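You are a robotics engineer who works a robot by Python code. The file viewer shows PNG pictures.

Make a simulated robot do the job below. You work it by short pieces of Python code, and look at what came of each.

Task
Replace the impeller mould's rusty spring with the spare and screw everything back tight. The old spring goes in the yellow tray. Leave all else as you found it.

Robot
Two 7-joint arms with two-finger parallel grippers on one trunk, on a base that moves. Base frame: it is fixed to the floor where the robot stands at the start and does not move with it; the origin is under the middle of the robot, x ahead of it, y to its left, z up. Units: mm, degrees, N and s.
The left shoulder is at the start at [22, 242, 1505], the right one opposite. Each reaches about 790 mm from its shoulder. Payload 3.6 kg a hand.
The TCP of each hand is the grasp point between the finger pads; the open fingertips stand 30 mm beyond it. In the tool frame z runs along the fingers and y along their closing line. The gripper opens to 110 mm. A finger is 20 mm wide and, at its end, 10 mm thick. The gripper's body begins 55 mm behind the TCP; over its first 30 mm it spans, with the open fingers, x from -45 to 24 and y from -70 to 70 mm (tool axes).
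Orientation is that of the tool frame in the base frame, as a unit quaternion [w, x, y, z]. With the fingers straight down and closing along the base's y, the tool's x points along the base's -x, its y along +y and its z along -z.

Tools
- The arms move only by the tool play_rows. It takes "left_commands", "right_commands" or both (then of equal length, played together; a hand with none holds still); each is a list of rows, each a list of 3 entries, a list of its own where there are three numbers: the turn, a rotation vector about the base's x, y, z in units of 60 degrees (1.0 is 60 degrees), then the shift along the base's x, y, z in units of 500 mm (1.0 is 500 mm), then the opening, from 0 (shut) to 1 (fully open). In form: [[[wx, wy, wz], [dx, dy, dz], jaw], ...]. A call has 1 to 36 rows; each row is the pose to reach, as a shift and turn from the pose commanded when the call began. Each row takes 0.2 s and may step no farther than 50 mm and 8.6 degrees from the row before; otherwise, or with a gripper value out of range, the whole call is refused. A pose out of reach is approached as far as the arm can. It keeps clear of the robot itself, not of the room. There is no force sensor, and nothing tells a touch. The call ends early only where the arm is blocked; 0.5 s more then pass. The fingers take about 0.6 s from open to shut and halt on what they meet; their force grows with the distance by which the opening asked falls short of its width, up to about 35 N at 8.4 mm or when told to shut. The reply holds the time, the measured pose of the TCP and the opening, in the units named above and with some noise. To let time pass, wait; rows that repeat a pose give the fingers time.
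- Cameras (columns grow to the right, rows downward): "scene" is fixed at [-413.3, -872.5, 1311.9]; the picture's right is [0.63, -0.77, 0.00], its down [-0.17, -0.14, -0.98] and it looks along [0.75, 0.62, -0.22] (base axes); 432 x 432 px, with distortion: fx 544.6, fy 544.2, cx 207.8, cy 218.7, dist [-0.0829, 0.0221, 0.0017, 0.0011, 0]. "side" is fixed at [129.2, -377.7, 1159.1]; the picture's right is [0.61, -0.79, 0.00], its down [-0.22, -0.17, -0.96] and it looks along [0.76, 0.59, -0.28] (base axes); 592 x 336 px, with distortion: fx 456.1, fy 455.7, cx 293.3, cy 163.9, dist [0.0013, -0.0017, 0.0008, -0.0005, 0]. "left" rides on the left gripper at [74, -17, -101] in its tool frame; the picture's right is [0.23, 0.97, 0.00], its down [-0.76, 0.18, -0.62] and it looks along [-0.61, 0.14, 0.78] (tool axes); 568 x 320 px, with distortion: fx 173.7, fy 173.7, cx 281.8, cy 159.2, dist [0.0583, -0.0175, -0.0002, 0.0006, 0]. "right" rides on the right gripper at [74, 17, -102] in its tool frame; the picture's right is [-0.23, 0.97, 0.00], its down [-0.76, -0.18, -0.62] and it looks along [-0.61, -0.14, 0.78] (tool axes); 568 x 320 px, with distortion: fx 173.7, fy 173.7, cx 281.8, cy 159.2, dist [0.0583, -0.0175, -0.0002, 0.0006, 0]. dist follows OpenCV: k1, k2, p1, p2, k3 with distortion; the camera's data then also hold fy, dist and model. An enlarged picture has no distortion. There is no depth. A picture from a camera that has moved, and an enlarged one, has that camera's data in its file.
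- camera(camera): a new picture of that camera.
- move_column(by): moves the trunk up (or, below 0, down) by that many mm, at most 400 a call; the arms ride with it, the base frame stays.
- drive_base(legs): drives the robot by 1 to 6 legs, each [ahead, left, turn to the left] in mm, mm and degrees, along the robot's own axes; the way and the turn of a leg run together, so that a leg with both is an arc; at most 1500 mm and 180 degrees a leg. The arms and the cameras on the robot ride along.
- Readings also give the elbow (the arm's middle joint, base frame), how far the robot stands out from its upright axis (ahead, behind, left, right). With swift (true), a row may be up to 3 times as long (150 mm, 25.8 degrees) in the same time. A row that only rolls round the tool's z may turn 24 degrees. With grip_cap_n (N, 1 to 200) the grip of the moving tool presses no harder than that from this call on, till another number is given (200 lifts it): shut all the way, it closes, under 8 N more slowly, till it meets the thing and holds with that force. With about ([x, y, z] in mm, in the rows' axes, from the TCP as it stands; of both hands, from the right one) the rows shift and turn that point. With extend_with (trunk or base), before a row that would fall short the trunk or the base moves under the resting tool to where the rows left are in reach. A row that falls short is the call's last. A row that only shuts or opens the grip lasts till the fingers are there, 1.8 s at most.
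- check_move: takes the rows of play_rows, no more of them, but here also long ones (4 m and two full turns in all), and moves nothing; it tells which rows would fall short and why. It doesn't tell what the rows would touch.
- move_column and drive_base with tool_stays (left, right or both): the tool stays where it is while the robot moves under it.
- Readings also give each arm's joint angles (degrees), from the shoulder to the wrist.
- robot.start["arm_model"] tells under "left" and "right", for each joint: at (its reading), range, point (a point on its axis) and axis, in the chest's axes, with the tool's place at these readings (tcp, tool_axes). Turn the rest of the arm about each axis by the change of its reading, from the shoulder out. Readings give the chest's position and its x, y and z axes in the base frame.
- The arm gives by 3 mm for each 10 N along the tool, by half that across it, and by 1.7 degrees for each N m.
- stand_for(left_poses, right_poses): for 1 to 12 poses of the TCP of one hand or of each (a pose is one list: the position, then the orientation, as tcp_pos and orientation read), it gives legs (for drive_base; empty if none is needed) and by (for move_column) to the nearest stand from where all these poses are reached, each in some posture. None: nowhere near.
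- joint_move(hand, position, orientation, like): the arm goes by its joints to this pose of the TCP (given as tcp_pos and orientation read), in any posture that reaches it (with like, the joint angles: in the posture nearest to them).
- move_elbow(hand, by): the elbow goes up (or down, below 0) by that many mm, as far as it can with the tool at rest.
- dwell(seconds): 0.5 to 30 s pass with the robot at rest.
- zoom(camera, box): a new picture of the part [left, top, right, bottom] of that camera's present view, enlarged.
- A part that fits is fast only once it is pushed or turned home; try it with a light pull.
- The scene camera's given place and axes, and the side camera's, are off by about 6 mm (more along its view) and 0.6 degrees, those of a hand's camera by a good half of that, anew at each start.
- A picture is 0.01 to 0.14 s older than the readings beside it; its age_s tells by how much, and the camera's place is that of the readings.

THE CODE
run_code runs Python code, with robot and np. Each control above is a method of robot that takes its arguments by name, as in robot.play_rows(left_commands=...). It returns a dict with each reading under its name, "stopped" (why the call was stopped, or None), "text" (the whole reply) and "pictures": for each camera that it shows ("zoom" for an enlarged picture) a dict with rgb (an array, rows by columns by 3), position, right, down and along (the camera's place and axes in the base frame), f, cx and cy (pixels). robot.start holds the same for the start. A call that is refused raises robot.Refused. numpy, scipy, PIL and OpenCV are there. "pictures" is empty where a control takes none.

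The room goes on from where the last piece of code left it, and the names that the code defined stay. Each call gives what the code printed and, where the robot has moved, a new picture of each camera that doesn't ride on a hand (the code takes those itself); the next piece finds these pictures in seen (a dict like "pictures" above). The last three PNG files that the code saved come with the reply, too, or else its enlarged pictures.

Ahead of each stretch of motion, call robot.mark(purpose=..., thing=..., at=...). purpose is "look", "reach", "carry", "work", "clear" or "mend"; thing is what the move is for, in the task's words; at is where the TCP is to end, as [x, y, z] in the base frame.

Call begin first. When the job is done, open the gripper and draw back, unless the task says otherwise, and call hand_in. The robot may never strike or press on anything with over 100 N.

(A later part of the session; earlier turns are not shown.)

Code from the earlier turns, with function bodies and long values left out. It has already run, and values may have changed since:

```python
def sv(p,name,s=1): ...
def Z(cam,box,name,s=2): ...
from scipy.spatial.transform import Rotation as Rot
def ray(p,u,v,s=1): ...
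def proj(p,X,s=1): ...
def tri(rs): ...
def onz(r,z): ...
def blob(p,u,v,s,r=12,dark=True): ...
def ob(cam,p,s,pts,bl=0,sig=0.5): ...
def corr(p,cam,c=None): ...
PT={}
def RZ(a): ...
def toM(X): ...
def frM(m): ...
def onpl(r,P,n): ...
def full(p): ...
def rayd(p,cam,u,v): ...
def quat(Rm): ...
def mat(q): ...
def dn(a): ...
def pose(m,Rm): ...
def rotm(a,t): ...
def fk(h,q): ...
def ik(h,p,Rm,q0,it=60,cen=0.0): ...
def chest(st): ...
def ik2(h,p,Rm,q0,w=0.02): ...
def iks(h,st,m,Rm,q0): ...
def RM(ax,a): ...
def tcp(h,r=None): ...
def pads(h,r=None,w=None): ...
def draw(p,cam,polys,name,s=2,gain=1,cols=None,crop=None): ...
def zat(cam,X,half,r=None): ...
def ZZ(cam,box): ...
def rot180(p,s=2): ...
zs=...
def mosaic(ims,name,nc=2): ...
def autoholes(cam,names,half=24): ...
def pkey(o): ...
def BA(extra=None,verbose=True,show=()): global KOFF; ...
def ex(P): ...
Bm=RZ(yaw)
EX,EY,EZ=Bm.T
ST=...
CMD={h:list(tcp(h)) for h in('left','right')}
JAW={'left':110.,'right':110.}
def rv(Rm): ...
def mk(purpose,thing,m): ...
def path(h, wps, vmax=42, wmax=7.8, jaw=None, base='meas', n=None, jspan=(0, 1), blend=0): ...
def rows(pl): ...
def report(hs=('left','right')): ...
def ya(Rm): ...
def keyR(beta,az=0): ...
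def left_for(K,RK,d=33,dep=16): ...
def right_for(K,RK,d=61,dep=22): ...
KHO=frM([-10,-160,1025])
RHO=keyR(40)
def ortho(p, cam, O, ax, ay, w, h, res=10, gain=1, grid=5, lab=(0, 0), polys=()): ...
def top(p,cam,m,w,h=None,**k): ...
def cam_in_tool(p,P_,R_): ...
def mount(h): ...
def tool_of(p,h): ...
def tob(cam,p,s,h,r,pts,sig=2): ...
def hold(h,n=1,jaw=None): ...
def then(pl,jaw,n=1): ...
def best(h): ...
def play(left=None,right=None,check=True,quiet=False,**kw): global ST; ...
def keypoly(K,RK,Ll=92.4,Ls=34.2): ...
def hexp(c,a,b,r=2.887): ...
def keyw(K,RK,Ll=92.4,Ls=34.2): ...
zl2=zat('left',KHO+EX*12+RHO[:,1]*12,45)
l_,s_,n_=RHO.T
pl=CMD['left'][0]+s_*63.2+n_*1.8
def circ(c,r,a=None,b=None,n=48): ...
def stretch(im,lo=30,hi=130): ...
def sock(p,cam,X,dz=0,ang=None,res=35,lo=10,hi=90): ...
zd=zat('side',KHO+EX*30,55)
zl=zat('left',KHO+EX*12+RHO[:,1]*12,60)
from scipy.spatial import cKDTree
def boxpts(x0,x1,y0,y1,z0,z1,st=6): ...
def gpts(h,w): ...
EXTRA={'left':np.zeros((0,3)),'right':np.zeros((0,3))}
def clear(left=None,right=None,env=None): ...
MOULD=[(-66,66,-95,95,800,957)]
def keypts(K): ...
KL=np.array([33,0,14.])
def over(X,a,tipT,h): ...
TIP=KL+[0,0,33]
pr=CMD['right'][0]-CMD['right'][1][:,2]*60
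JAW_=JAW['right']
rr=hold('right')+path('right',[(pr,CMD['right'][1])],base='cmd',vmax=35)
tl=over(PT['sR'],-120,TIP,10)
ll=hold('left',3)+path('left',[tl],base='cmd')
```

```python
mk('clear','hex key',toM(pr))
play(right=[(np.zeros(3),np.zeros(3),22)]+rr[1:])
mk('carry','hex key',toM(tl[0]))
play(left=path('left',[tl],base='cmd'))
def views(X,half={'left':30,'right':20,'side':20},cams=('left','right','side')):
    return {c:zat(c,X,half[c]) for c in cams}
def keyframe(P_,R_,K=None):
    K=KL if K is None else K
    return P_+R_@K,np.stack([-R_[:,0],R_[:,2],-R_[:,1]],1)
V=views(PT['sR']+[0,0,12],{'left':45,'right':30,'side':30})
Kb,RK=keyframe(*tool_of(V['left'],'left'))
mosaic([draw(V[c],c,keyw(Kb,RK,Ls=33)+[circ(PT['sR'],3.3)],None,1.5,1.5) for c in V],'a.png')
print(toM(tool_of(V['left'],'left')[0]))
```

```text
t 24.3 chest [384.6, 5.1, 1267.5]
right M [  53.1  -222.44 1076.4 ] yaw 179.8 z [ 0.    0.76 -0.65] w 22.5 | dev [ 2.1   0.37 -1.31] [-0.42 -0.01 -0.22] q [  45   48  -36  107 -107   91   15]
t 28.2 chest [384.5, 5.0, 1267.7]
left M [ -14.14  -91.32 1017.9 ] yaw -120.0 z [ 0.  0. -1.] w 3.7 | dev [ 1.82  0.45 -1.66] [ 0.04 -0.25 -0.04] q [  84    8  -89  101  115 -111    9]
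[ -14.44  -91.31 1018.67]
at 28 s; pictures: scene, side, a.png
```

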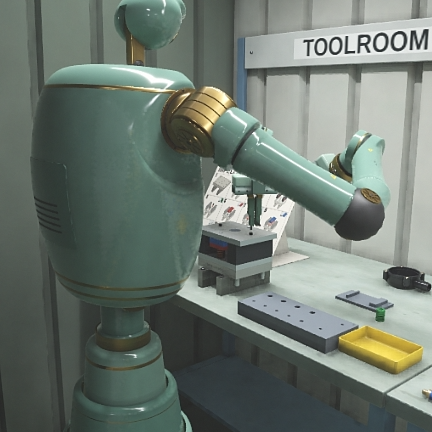

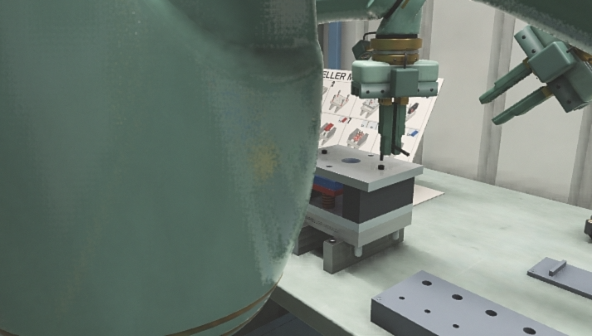

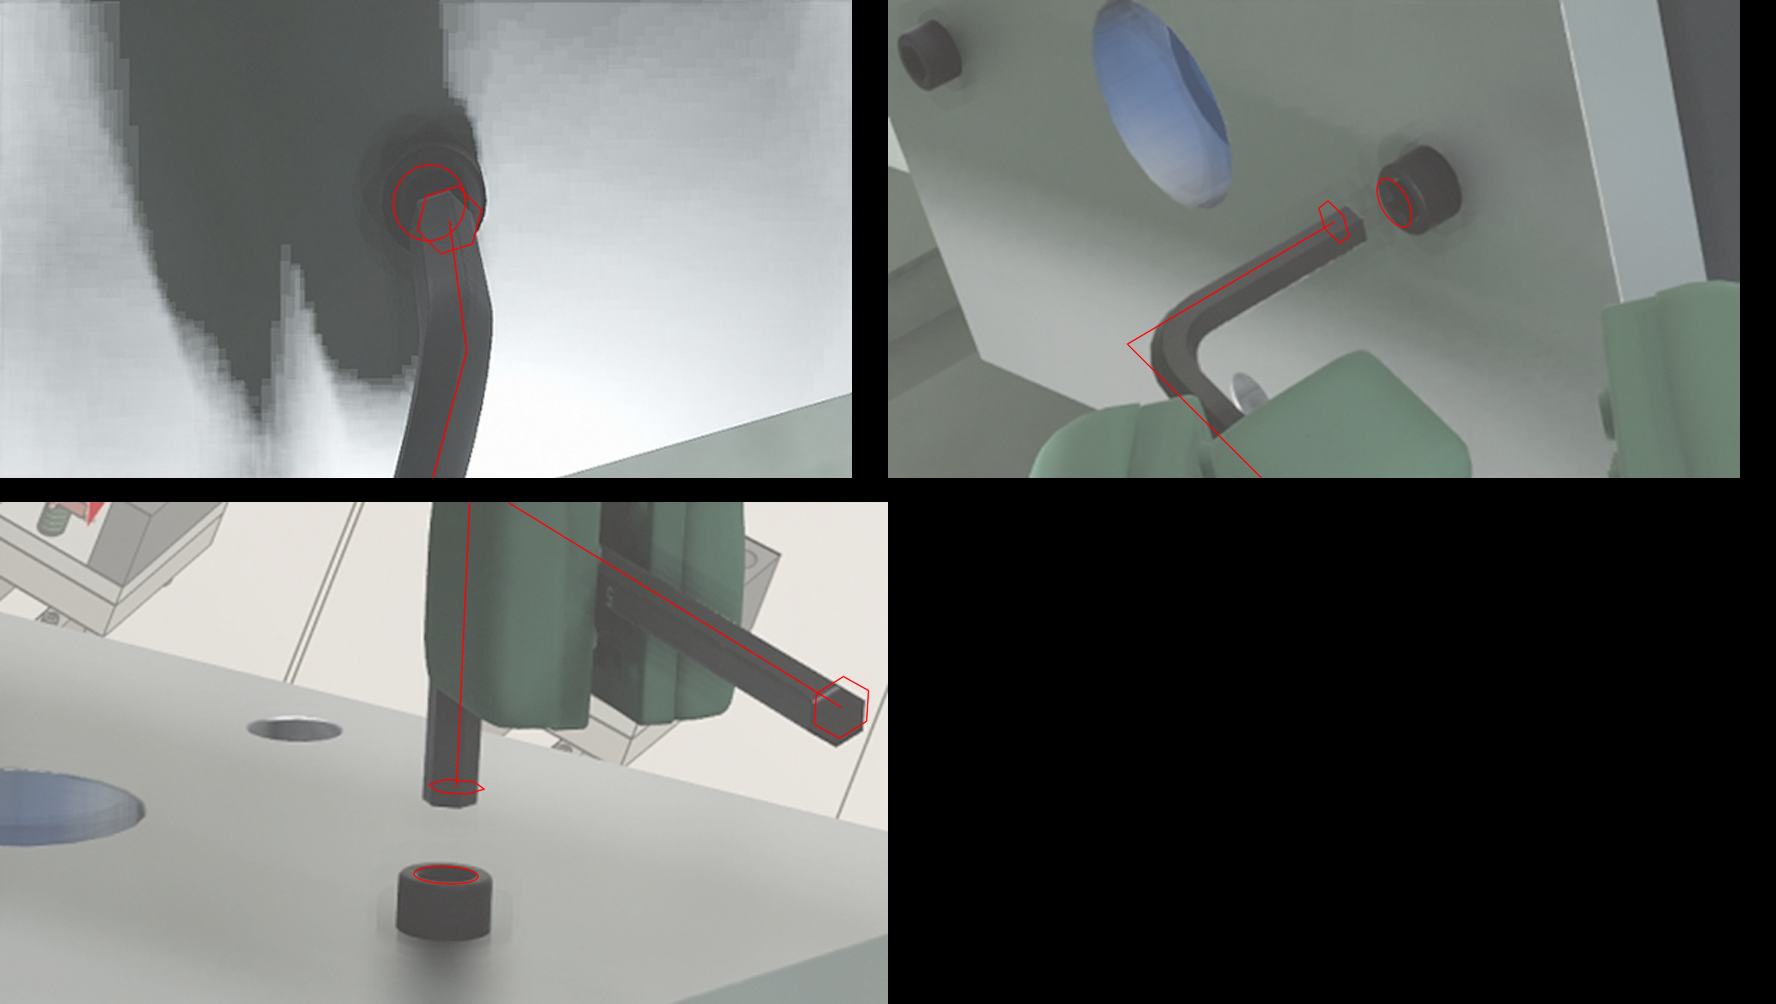

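```python
def auto(p,lo=1,hi=60):
    g=p['rgb']; a,b=np.percentile(g,[lo,hi]); q=dict(p); q['rgb']=(np.clip((g.astype(float)-a*.7)/(b*1.3-a*.7),0,1)**.7*255).astype(np.uint8); return q
V=views(PT['sR']+[0,0,4],{'left':16,'right':13,'side':14})
mosaic([draw(auto(V[c]),c,[PT['sR'][None]],None,1.5,1) for c in V],'a.png')
for c in V: print(c,proj(corr(V[c],c),PT['sR'],1.5))
```

```text
left [[432.77 224.59]]
right [[486.72 227.82]]
side [[446.64 327.21]]
at 28 s; pictures: a.png
```

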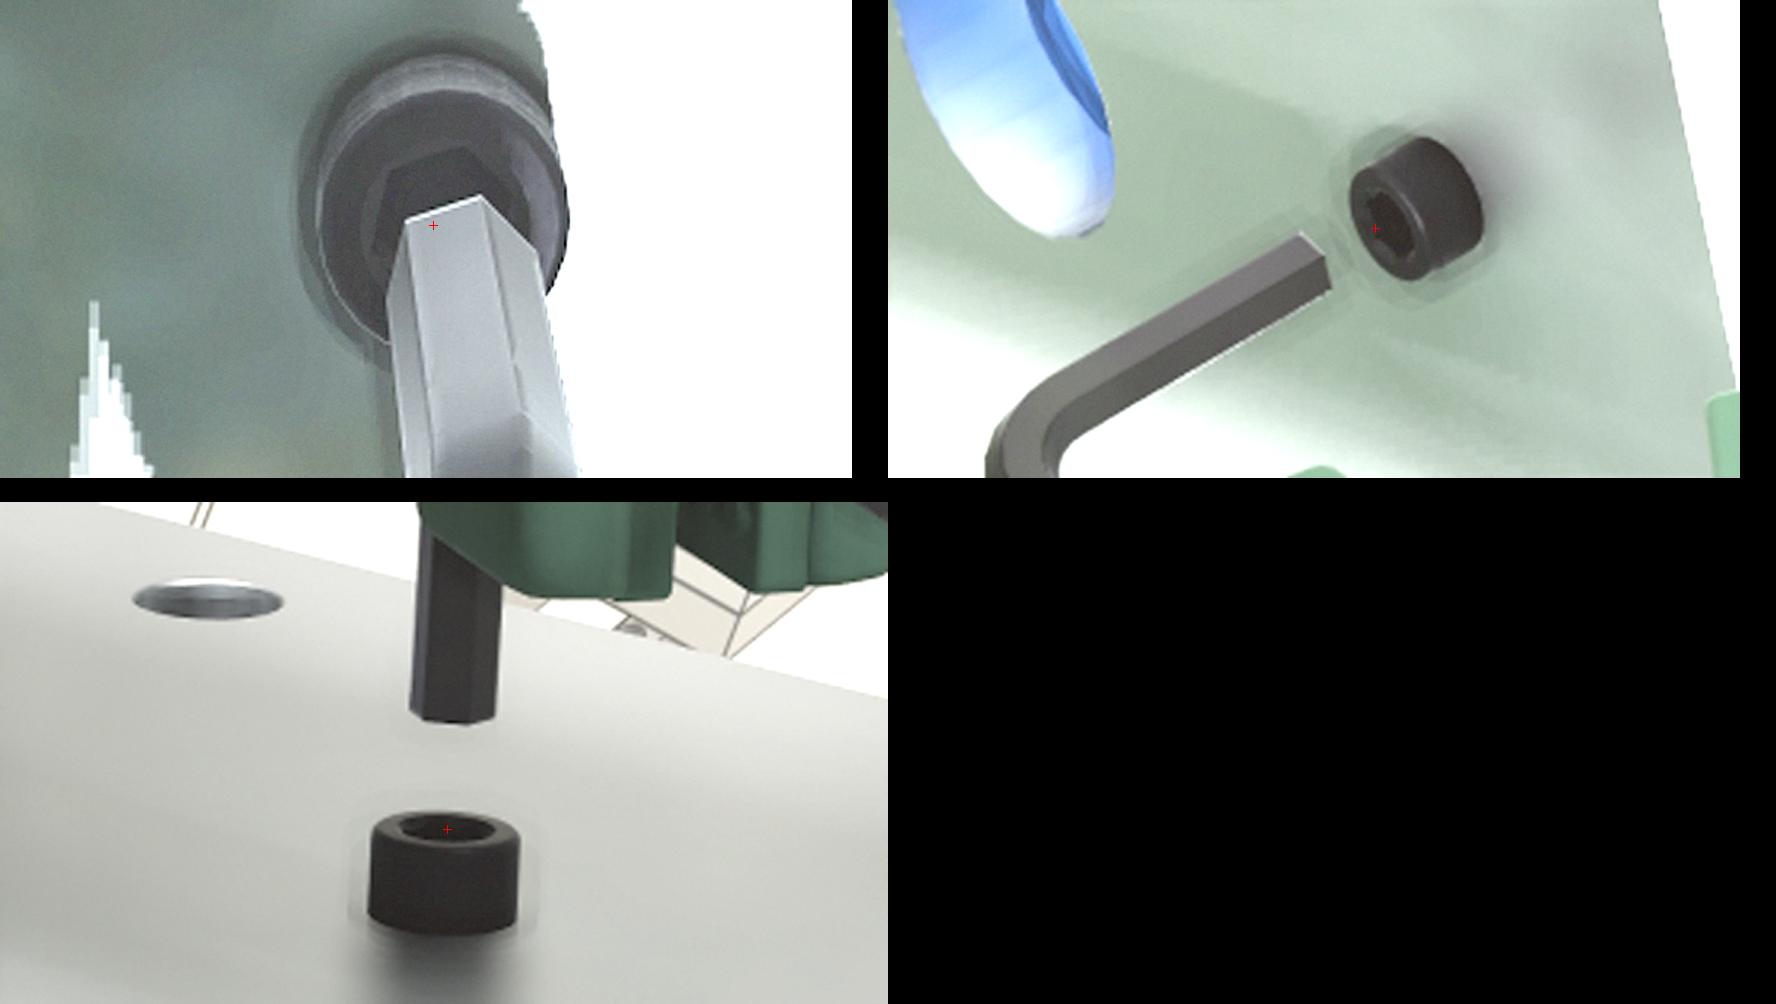

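```python
def rel(V,X,pairs,s=1.5):
    rs=[]
    for c,(ref,pt) in pairs.items():
        q=corr(V[c],c); d=proj(q,X,s)[0]-np.array(ref); rs.append(ray(q,*(np.array(pt)+d),s))
    T,res=tri(rs); return T,res
pairs={'left':((445,223),(463,273)),'right':((498,223),(420,264)),'side':((447,326),(452.5,211))}
T,res=rel(V,PT['sR'],pairs); print(Bm.T@(T-PT['sR']),res)
for c,(ref,pt) in pairs.items(): ob(c,V[c],1.5,dict(sR=ref,t1=pt),sig=1.5)
BA(ex,show=['sL','sR','t1','rk0b'])
P_,R_=tool_of(V['left'],'left'); print(R_.T@(PT['t1']-P_))
```

```text
[0.34 0.2  7.9 ] [0.14, 0.11, 0.1]
rms 0.49 [0.81 0.23]
scene [ 2.72 -2.39  4.75 -0.04 -0.22 -0.21]
side [-0.43 -0.19 -8.23  0.05 -0.54  0.32]
left [ 0.53  4.39 -1.16 -0.02 -0.42  0.09]
right [-1.17 -1.03  0.5  -0.12 -0.09  0.14]
left [ 0.49  0.18 -0.17 -0.01 -0.01  0.01]
left [-0.08 -0.19 -0.03  0.03  0.   -0.01]
left [-0.24 -0.27  0.18  0.01 -0.01  0.01]
left [-0.2  -0.04 -0.01  0.   -0.01 -0.01]
right [-0.21  0.05  0.57 -0.01 -0.03 -0.01]
right [-0.01 -0.09 -0.25  0.03  0.05  0.08]
right [-0.21 -0.01 -0.    0.   -0.03 -0.01]
right [-0.03 -0.37 -0.34 -0.   -0.02 -0.04]
right [ 0.44  0.38  0.21 -0.03  0.03  0.01]
sL [762.47  51.97 962.11] [  0.72  62.84 962.11]
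sR [736.68 -71.55 962.12] [  0.74 -63.34 962.12]
t1 [737.12 -71.45 970.02] [  1.14 -63.15 970.02]
rk0b [ 583.54 -144.11  800.99] [-134.33 -165.69  800.99]
[32.06 -0.69 48.72]
at 28 s; pictures: none, as the robot has not moved
```

```python
TIP=np.array([32.1,-0.6,48.7]); KL=TIP-[0,0,33]; EXTRA['left']=keypts(KL)
def dl(h,d,n=2,w=(0,0,0),jaw=None):
    d=Bm@np.array(d,float); w=Bm@np.array(w,float); j=JAW[h] if jaw is None else jaw
    return [(d*(i+1)/n,w*(i+1)/n,JAW[h]+(j-JAW[h])*(i+1)/n) for i in range(n)]
mk('work','right screw',toM(CMD['left'][0])+[0,0,-11])
play(left=dl('left',[-.35,-.2,-7.2],2))
def keyshots(X,name='a.png',half={'left':16,'right':13,'side':14},dz=2):
    global V
    V=views(X+[0,0,dz],half,cams=tuple(half))
    mosaic([draw(auto(V[c]),c,[X[None]],None,1.5,1) for c in V],name)
    if 'left' in V:
        P_,R_=tool_of(V['left'],'left'); print('tip by pose',Bm.T@(P_+R_@TIP-X),'yaw %.2f'%ya(R_))
keyshots(PT['sR'])
```

```text
t 29.0 chest [384.5, 5.0, 1267.7]
left M [ -14.83  -92.9  1010.7 ] yaw -119.8 z [ 0. -0. -1.] w 3.7 | dev [ 1.47 -0.92 -1.66] [-0.03 -0.16  0.21] q [  83    8  -90  101  114 -111    9]
tip by pose [-0.93  0.17 -0.83] yaw -119.92
at 29 s; pictures: scene, side, a.png
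```

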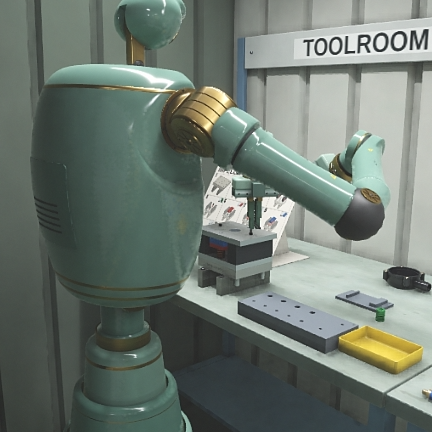

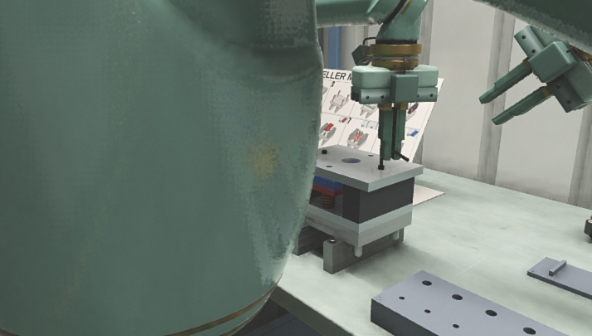

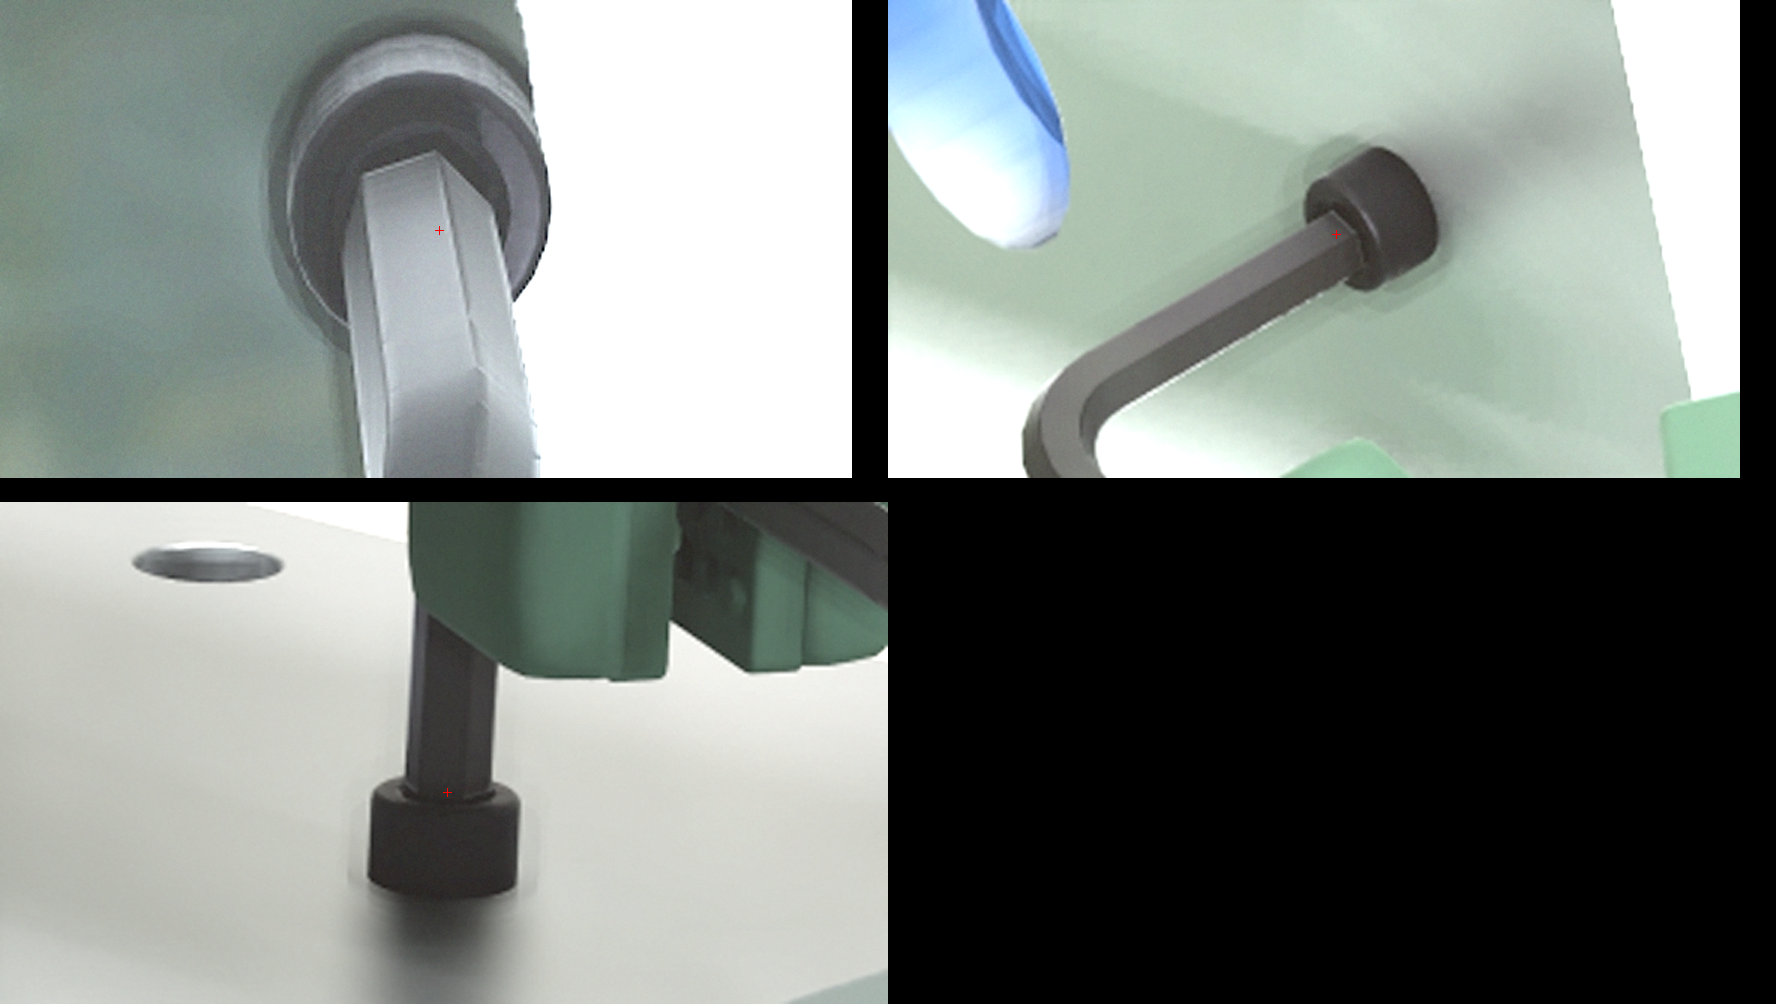

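```python
T,res=rel(V,PT['sR'],{'left':((418,210),(419,232)),'right':((452,233),(452,243)),'side':((446,290),(448.5,283))}); e=Bm.T@(T-PT['sR']); print(e,res)
d0=Bm@np.array([-e[0],-e[1],0])
pl=[(d0,np.zeros(3),0)]+[(d0+[0,0,-z],np.zeros(3),0) for z in (1.5,3,e[2]+3.8)]
play(left=pl)
keyshots(PT['sR'])
```

```text
[-0.32 -0.56  0.66] [0.17, 0.13, 0.1]
t 29.9 chest [384.5, 5.1, 1267.8]
left M [ -16.24  -91.05 1006.3 ] yaw -119.8 z [ 0. -0. -1.] w 3.7 | dev [-0.25  0.37 -1.6 ] [-0.03 -0.16  0.21] q [  82    8  -90  101  113 -111    8]
tip by pose [-0.68  0.67 -5.32] yaw -119.93
at 30 s; pictures: scene, side, a.png
```

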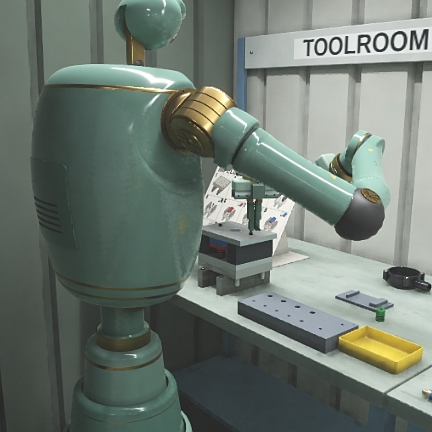

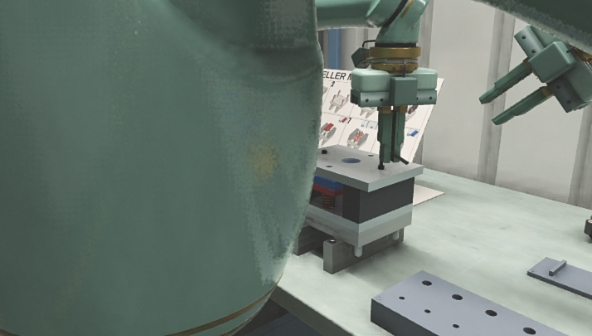

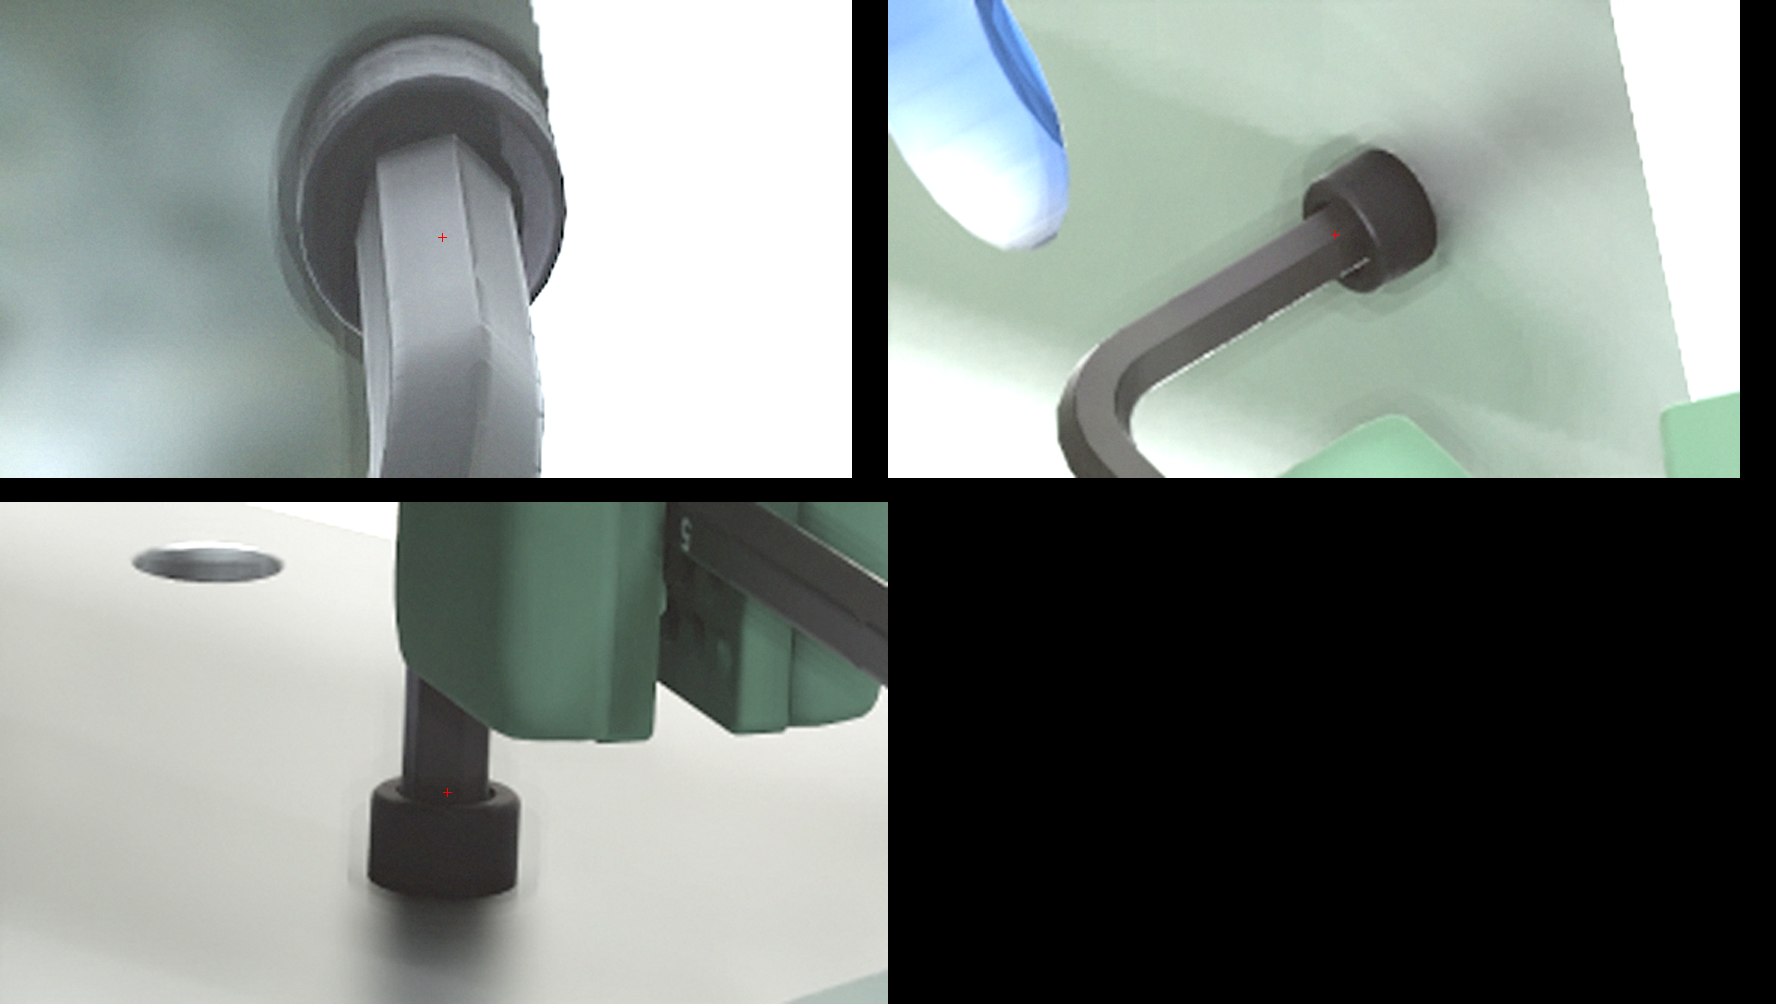

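```python
def crank(h,angs,tip,pitch=1.0,push=0):
    r=CMD[h][1]@tip; r[2]=0; out=[]
    for a in angs: out.append((r-RZ(a)@r+[0,0,pitch*a/360-push],np.array([0,0,a],float),JAW[h]))
    return out
mk('work','right screw',toM(CMD['left'][0]))
play(left=crank('left',[3,7,12,18,24],TIP))
keyshots(PT['sR'])
```

```text
t 31.3 chest [384.5, 4.8, 1267.7]
left M [  -3.66  -95.98 1007.9 ] yaw -95.9 z [ 0.  0. -1.] w 3.7 | dev [-0.45 -0.67 -0.07] [ 0.09 -0.24  0.07] q [  85    7  -92   97  114 -106   28]
tip by pose [-1.11 -0.26 -3.55] yaw -96.13
at 31 s; pictures: scene, side, a.png
```

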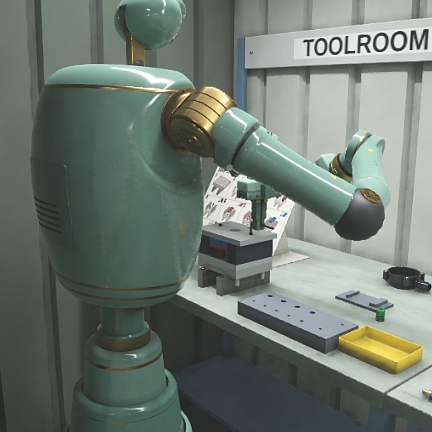

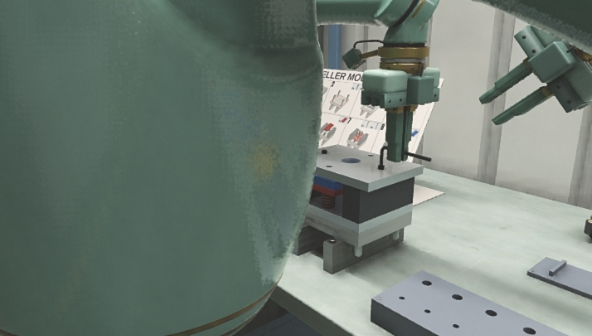

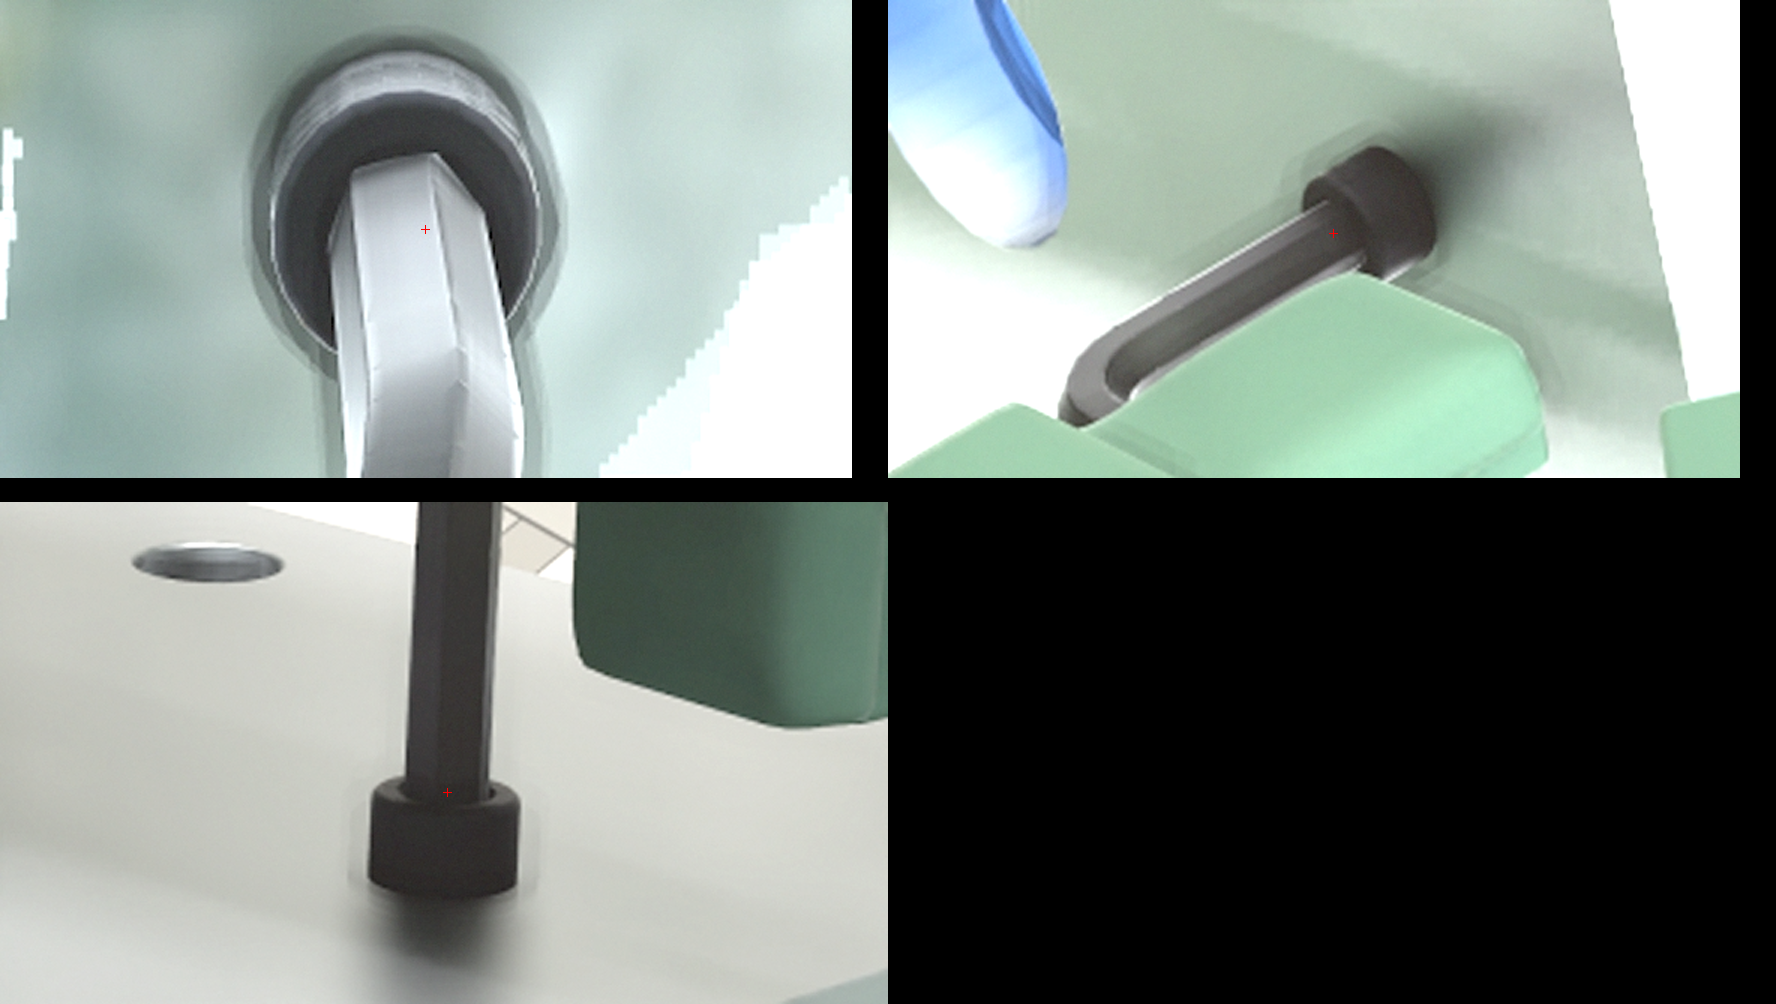

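```python
play(left=crank('left',list(np.cumsum([5]+[8.2]*10+[6,3])),TIP))
keyshots(PT['sR'])
```

```text
t 34.2 chest [384.6, 5.2, 1268.8]
left M [  32.74  -62.42 1007.3 ] yaw 0.4 z [-0. -0. -1.] w 3.7 | dev [ 1.1   0.29 -0.93] [-0.14  0.22  0.44] q [  95   11 -103   94  117  -92  112]
tip by pose [-0.65 -1.01 -4.49] yaw 0.59
at 34 s; pictures: scene, side, a.png
```

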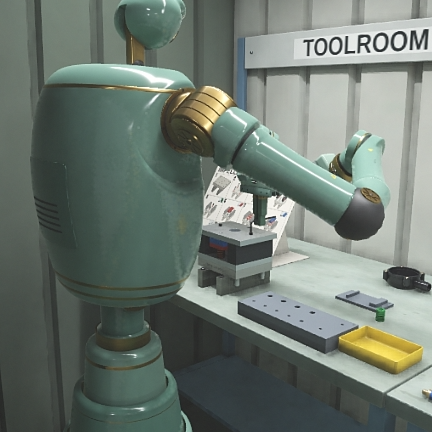

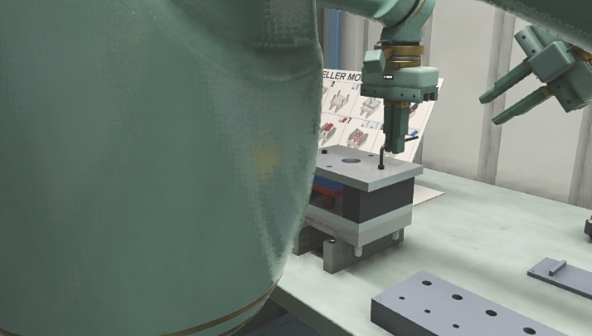

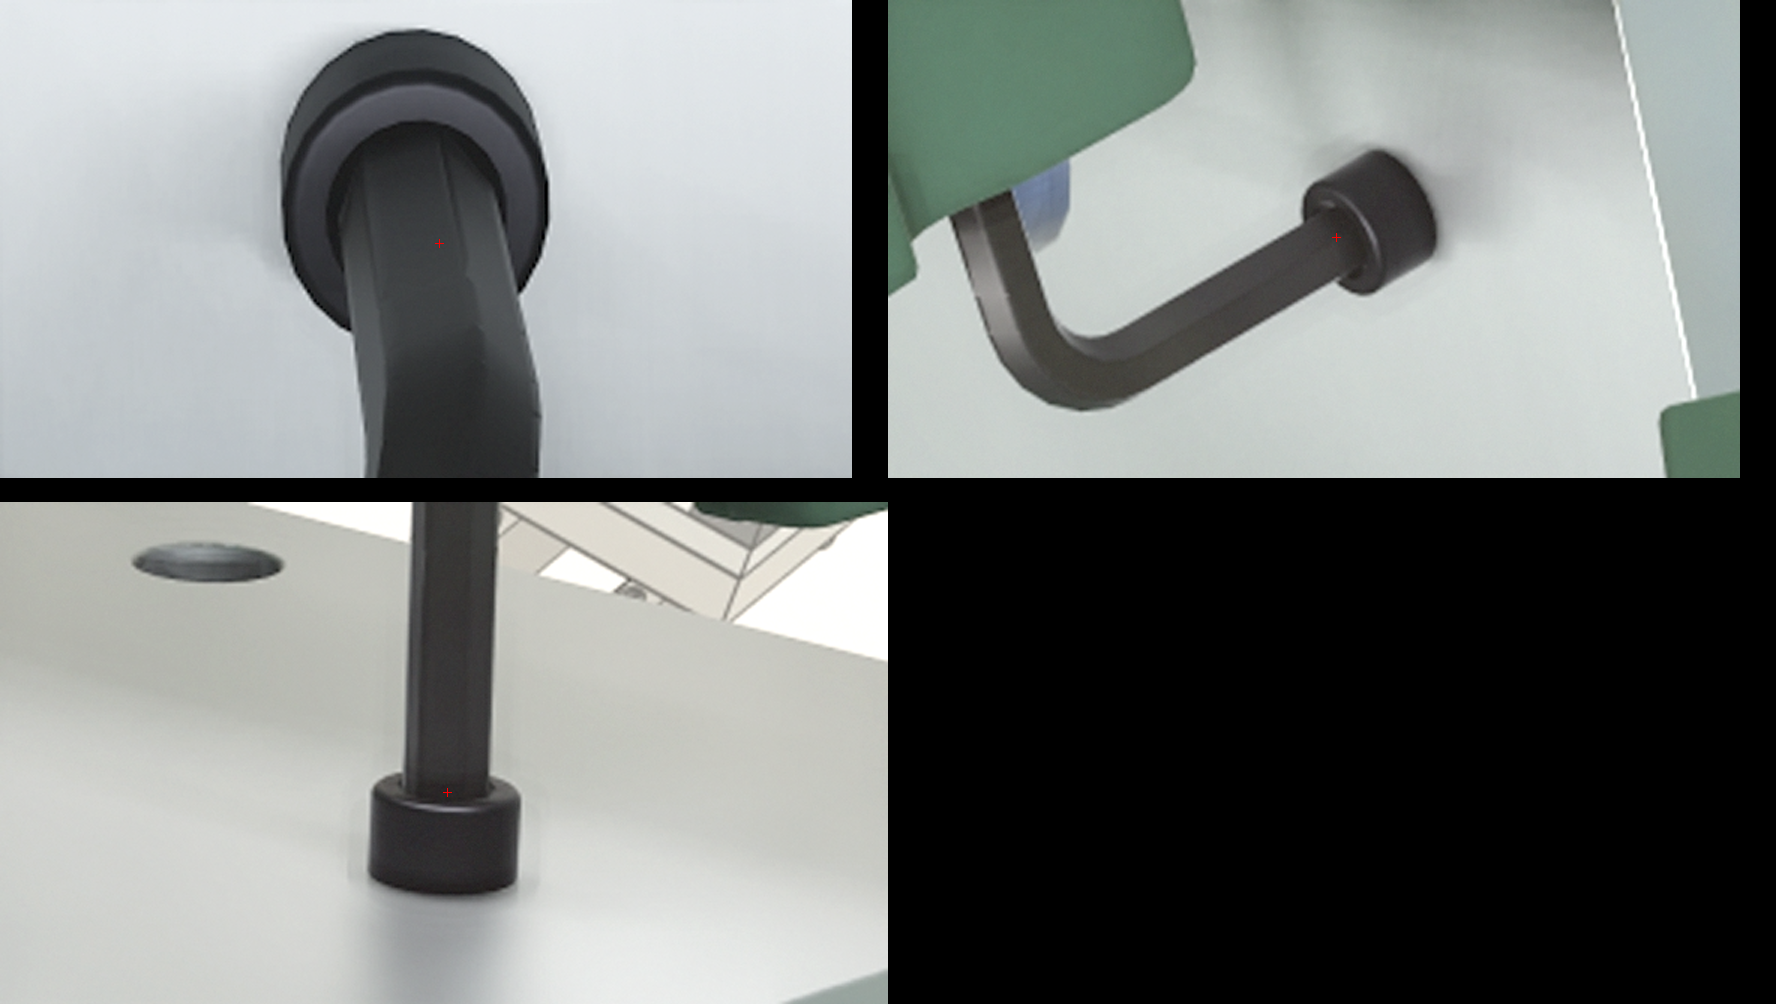

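```python
def ctip(h,T): return CMD[h][0]+CMD[h][1]@T
KOFFS=ctip('left',TIP)-PT['sR']; print('cmd tip - screw when seated',Bm.T@KOFFS)
def tippath(h,T,wps,**k):
    # path of the tool point T through wps [(X,R)], from the commanded pose
    p0,R0=CMD[h]; sv_=CMD[h]; CMD[h]=[p0+R0@T,R0]
    try: pl=path(h,wps,base='cmd',**k)
    finally: CMD[h]=sv_
    return [(d+R0@T-Rot.from_rotvec(np.radians(w)).as_matrix()@R0@T,w,j) for d,w,j in pl]
c0=ctip('left',TIP); tg=PT['sL']+KOFFS+[0,0,3.4+2.5-.3]
pl=tippath('left',TIP,[(c0+[0,0,7],dn(0))],n=2)
up=pl[-1][0]
CMD['left'][0]+=up
p2=tippath('left',TIP,[(c0+[0,0,18]+EY*15,dn(-15)),(tg+[0,0,12]-EY*10,dn(-110)),(tg,dn(-120))],blend=1)
CMD['left'][0]-=up
pl+=[(d+up,w,j) for d,w,j in p2]
clear(pl,None,MOULD)
mk('carry','hex key',toM(tg-dn(-120)@TIP))
play(left=pl)
keyshots(PT['sL'],half={'left':16,'right':11,'side':14})
```

```text
cmd tip - screw when seated [-1.19  0.02 -2.59]
hands [60, 60, 60, 61, 65, 72, 81, 92, 100, 106, 114, 124, 133, 139, 144, 152, 162, 167, 169]
room [6, 10, 13, 17, 20, 20, 20, 20, 20, 20, 20, 20, 20, 20, 20, 20, 18, 12, 8]
t 38.3 chest [384.9, 4.6, 1266.9]
left M [ -15.2    35.03 1011.2 ] yaw -120.0 z [ 0.01 -0.   -1.  ] w 3.7 | dev [ 0.8   0.27 -2.61] [-0.05 -0.32 -0.04] q [  82   32  -88  118  113 -111    2]
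tip by pose [0.09 0.5  1.34] yaw -120.18
at 38 s; pictures: scene, side, a.png
```

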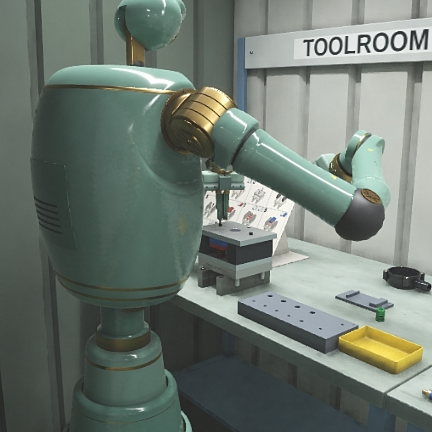

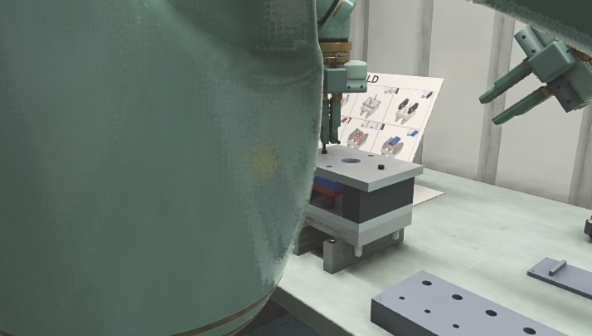

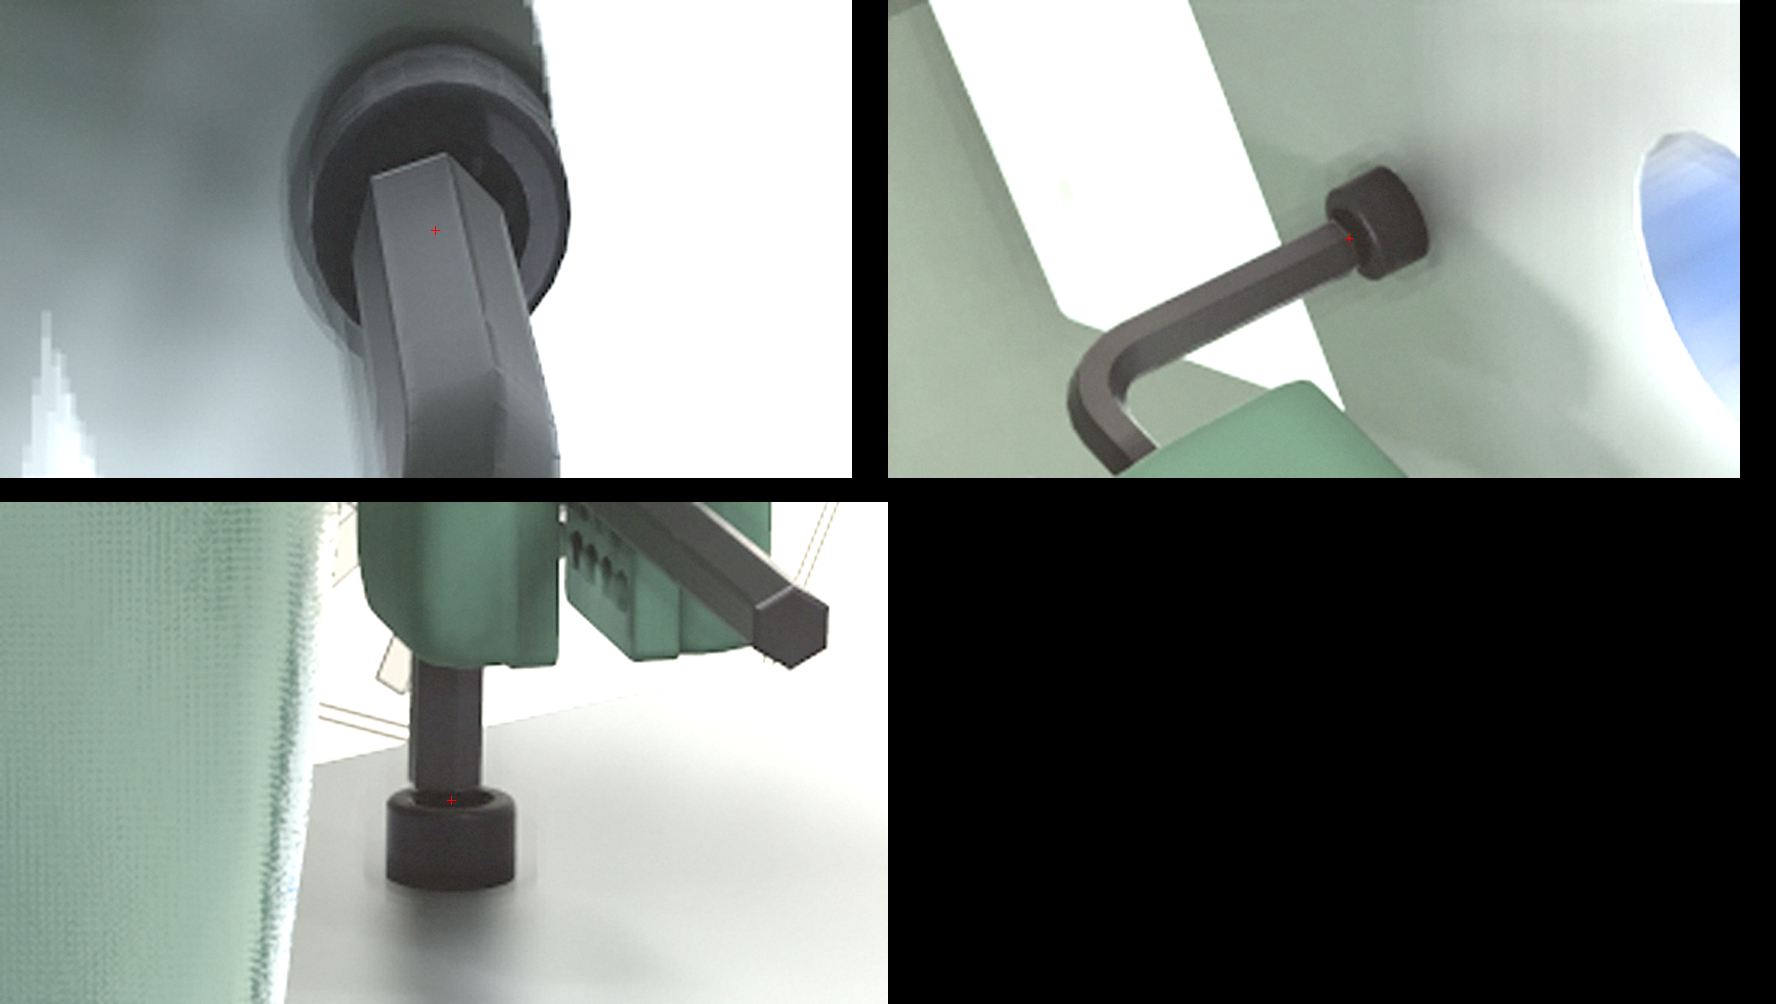

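```python
T,res=rel(V,PT['sL'],{'left':((441,216),(430,236)),'right':((466,237),(452,246)),'side':((451.5,297),(444.5,277))}); e=Bm.T@(T-PT['sL']); print(e,res)
def insert(h,e,depth=3.8):
    d0=Bm@np.array([-e[0],-e[1],0]); return [(d0*1,np.zeros(3),JAW[h])]+[(d0+[0,0,-z],np.zeros(3),JAW[h]) for z in (e[2]+depth)*np.array([.33,.67,1])]
mk('work','left screw',toM(CMD['left'][0])+[0,0,-5])
play(left=insert('left',e))
keyshots(PT['sL'],half={'left':16,'right':11,'side':14})
```

```text
[-0.44  0.1   1.69] [0.2, 0.23, 0.18]
t 39.5 chest [384.9, 4.5, 1266.9]
left M [ -15.94   34.16 1007.7 ] yaw -119.9 z [ 0.01  0.   -1.  ] w 3.7 | dev [-0.37 -0.5  -0.62] [ 0.02 -0.41  0.06] q [  81   32  -88  118  112 -111    2]
tip by pose [ 0.12  0.06 -3.04] yaw -120.04
at 39 s; pictures: scene, side, a.png
```

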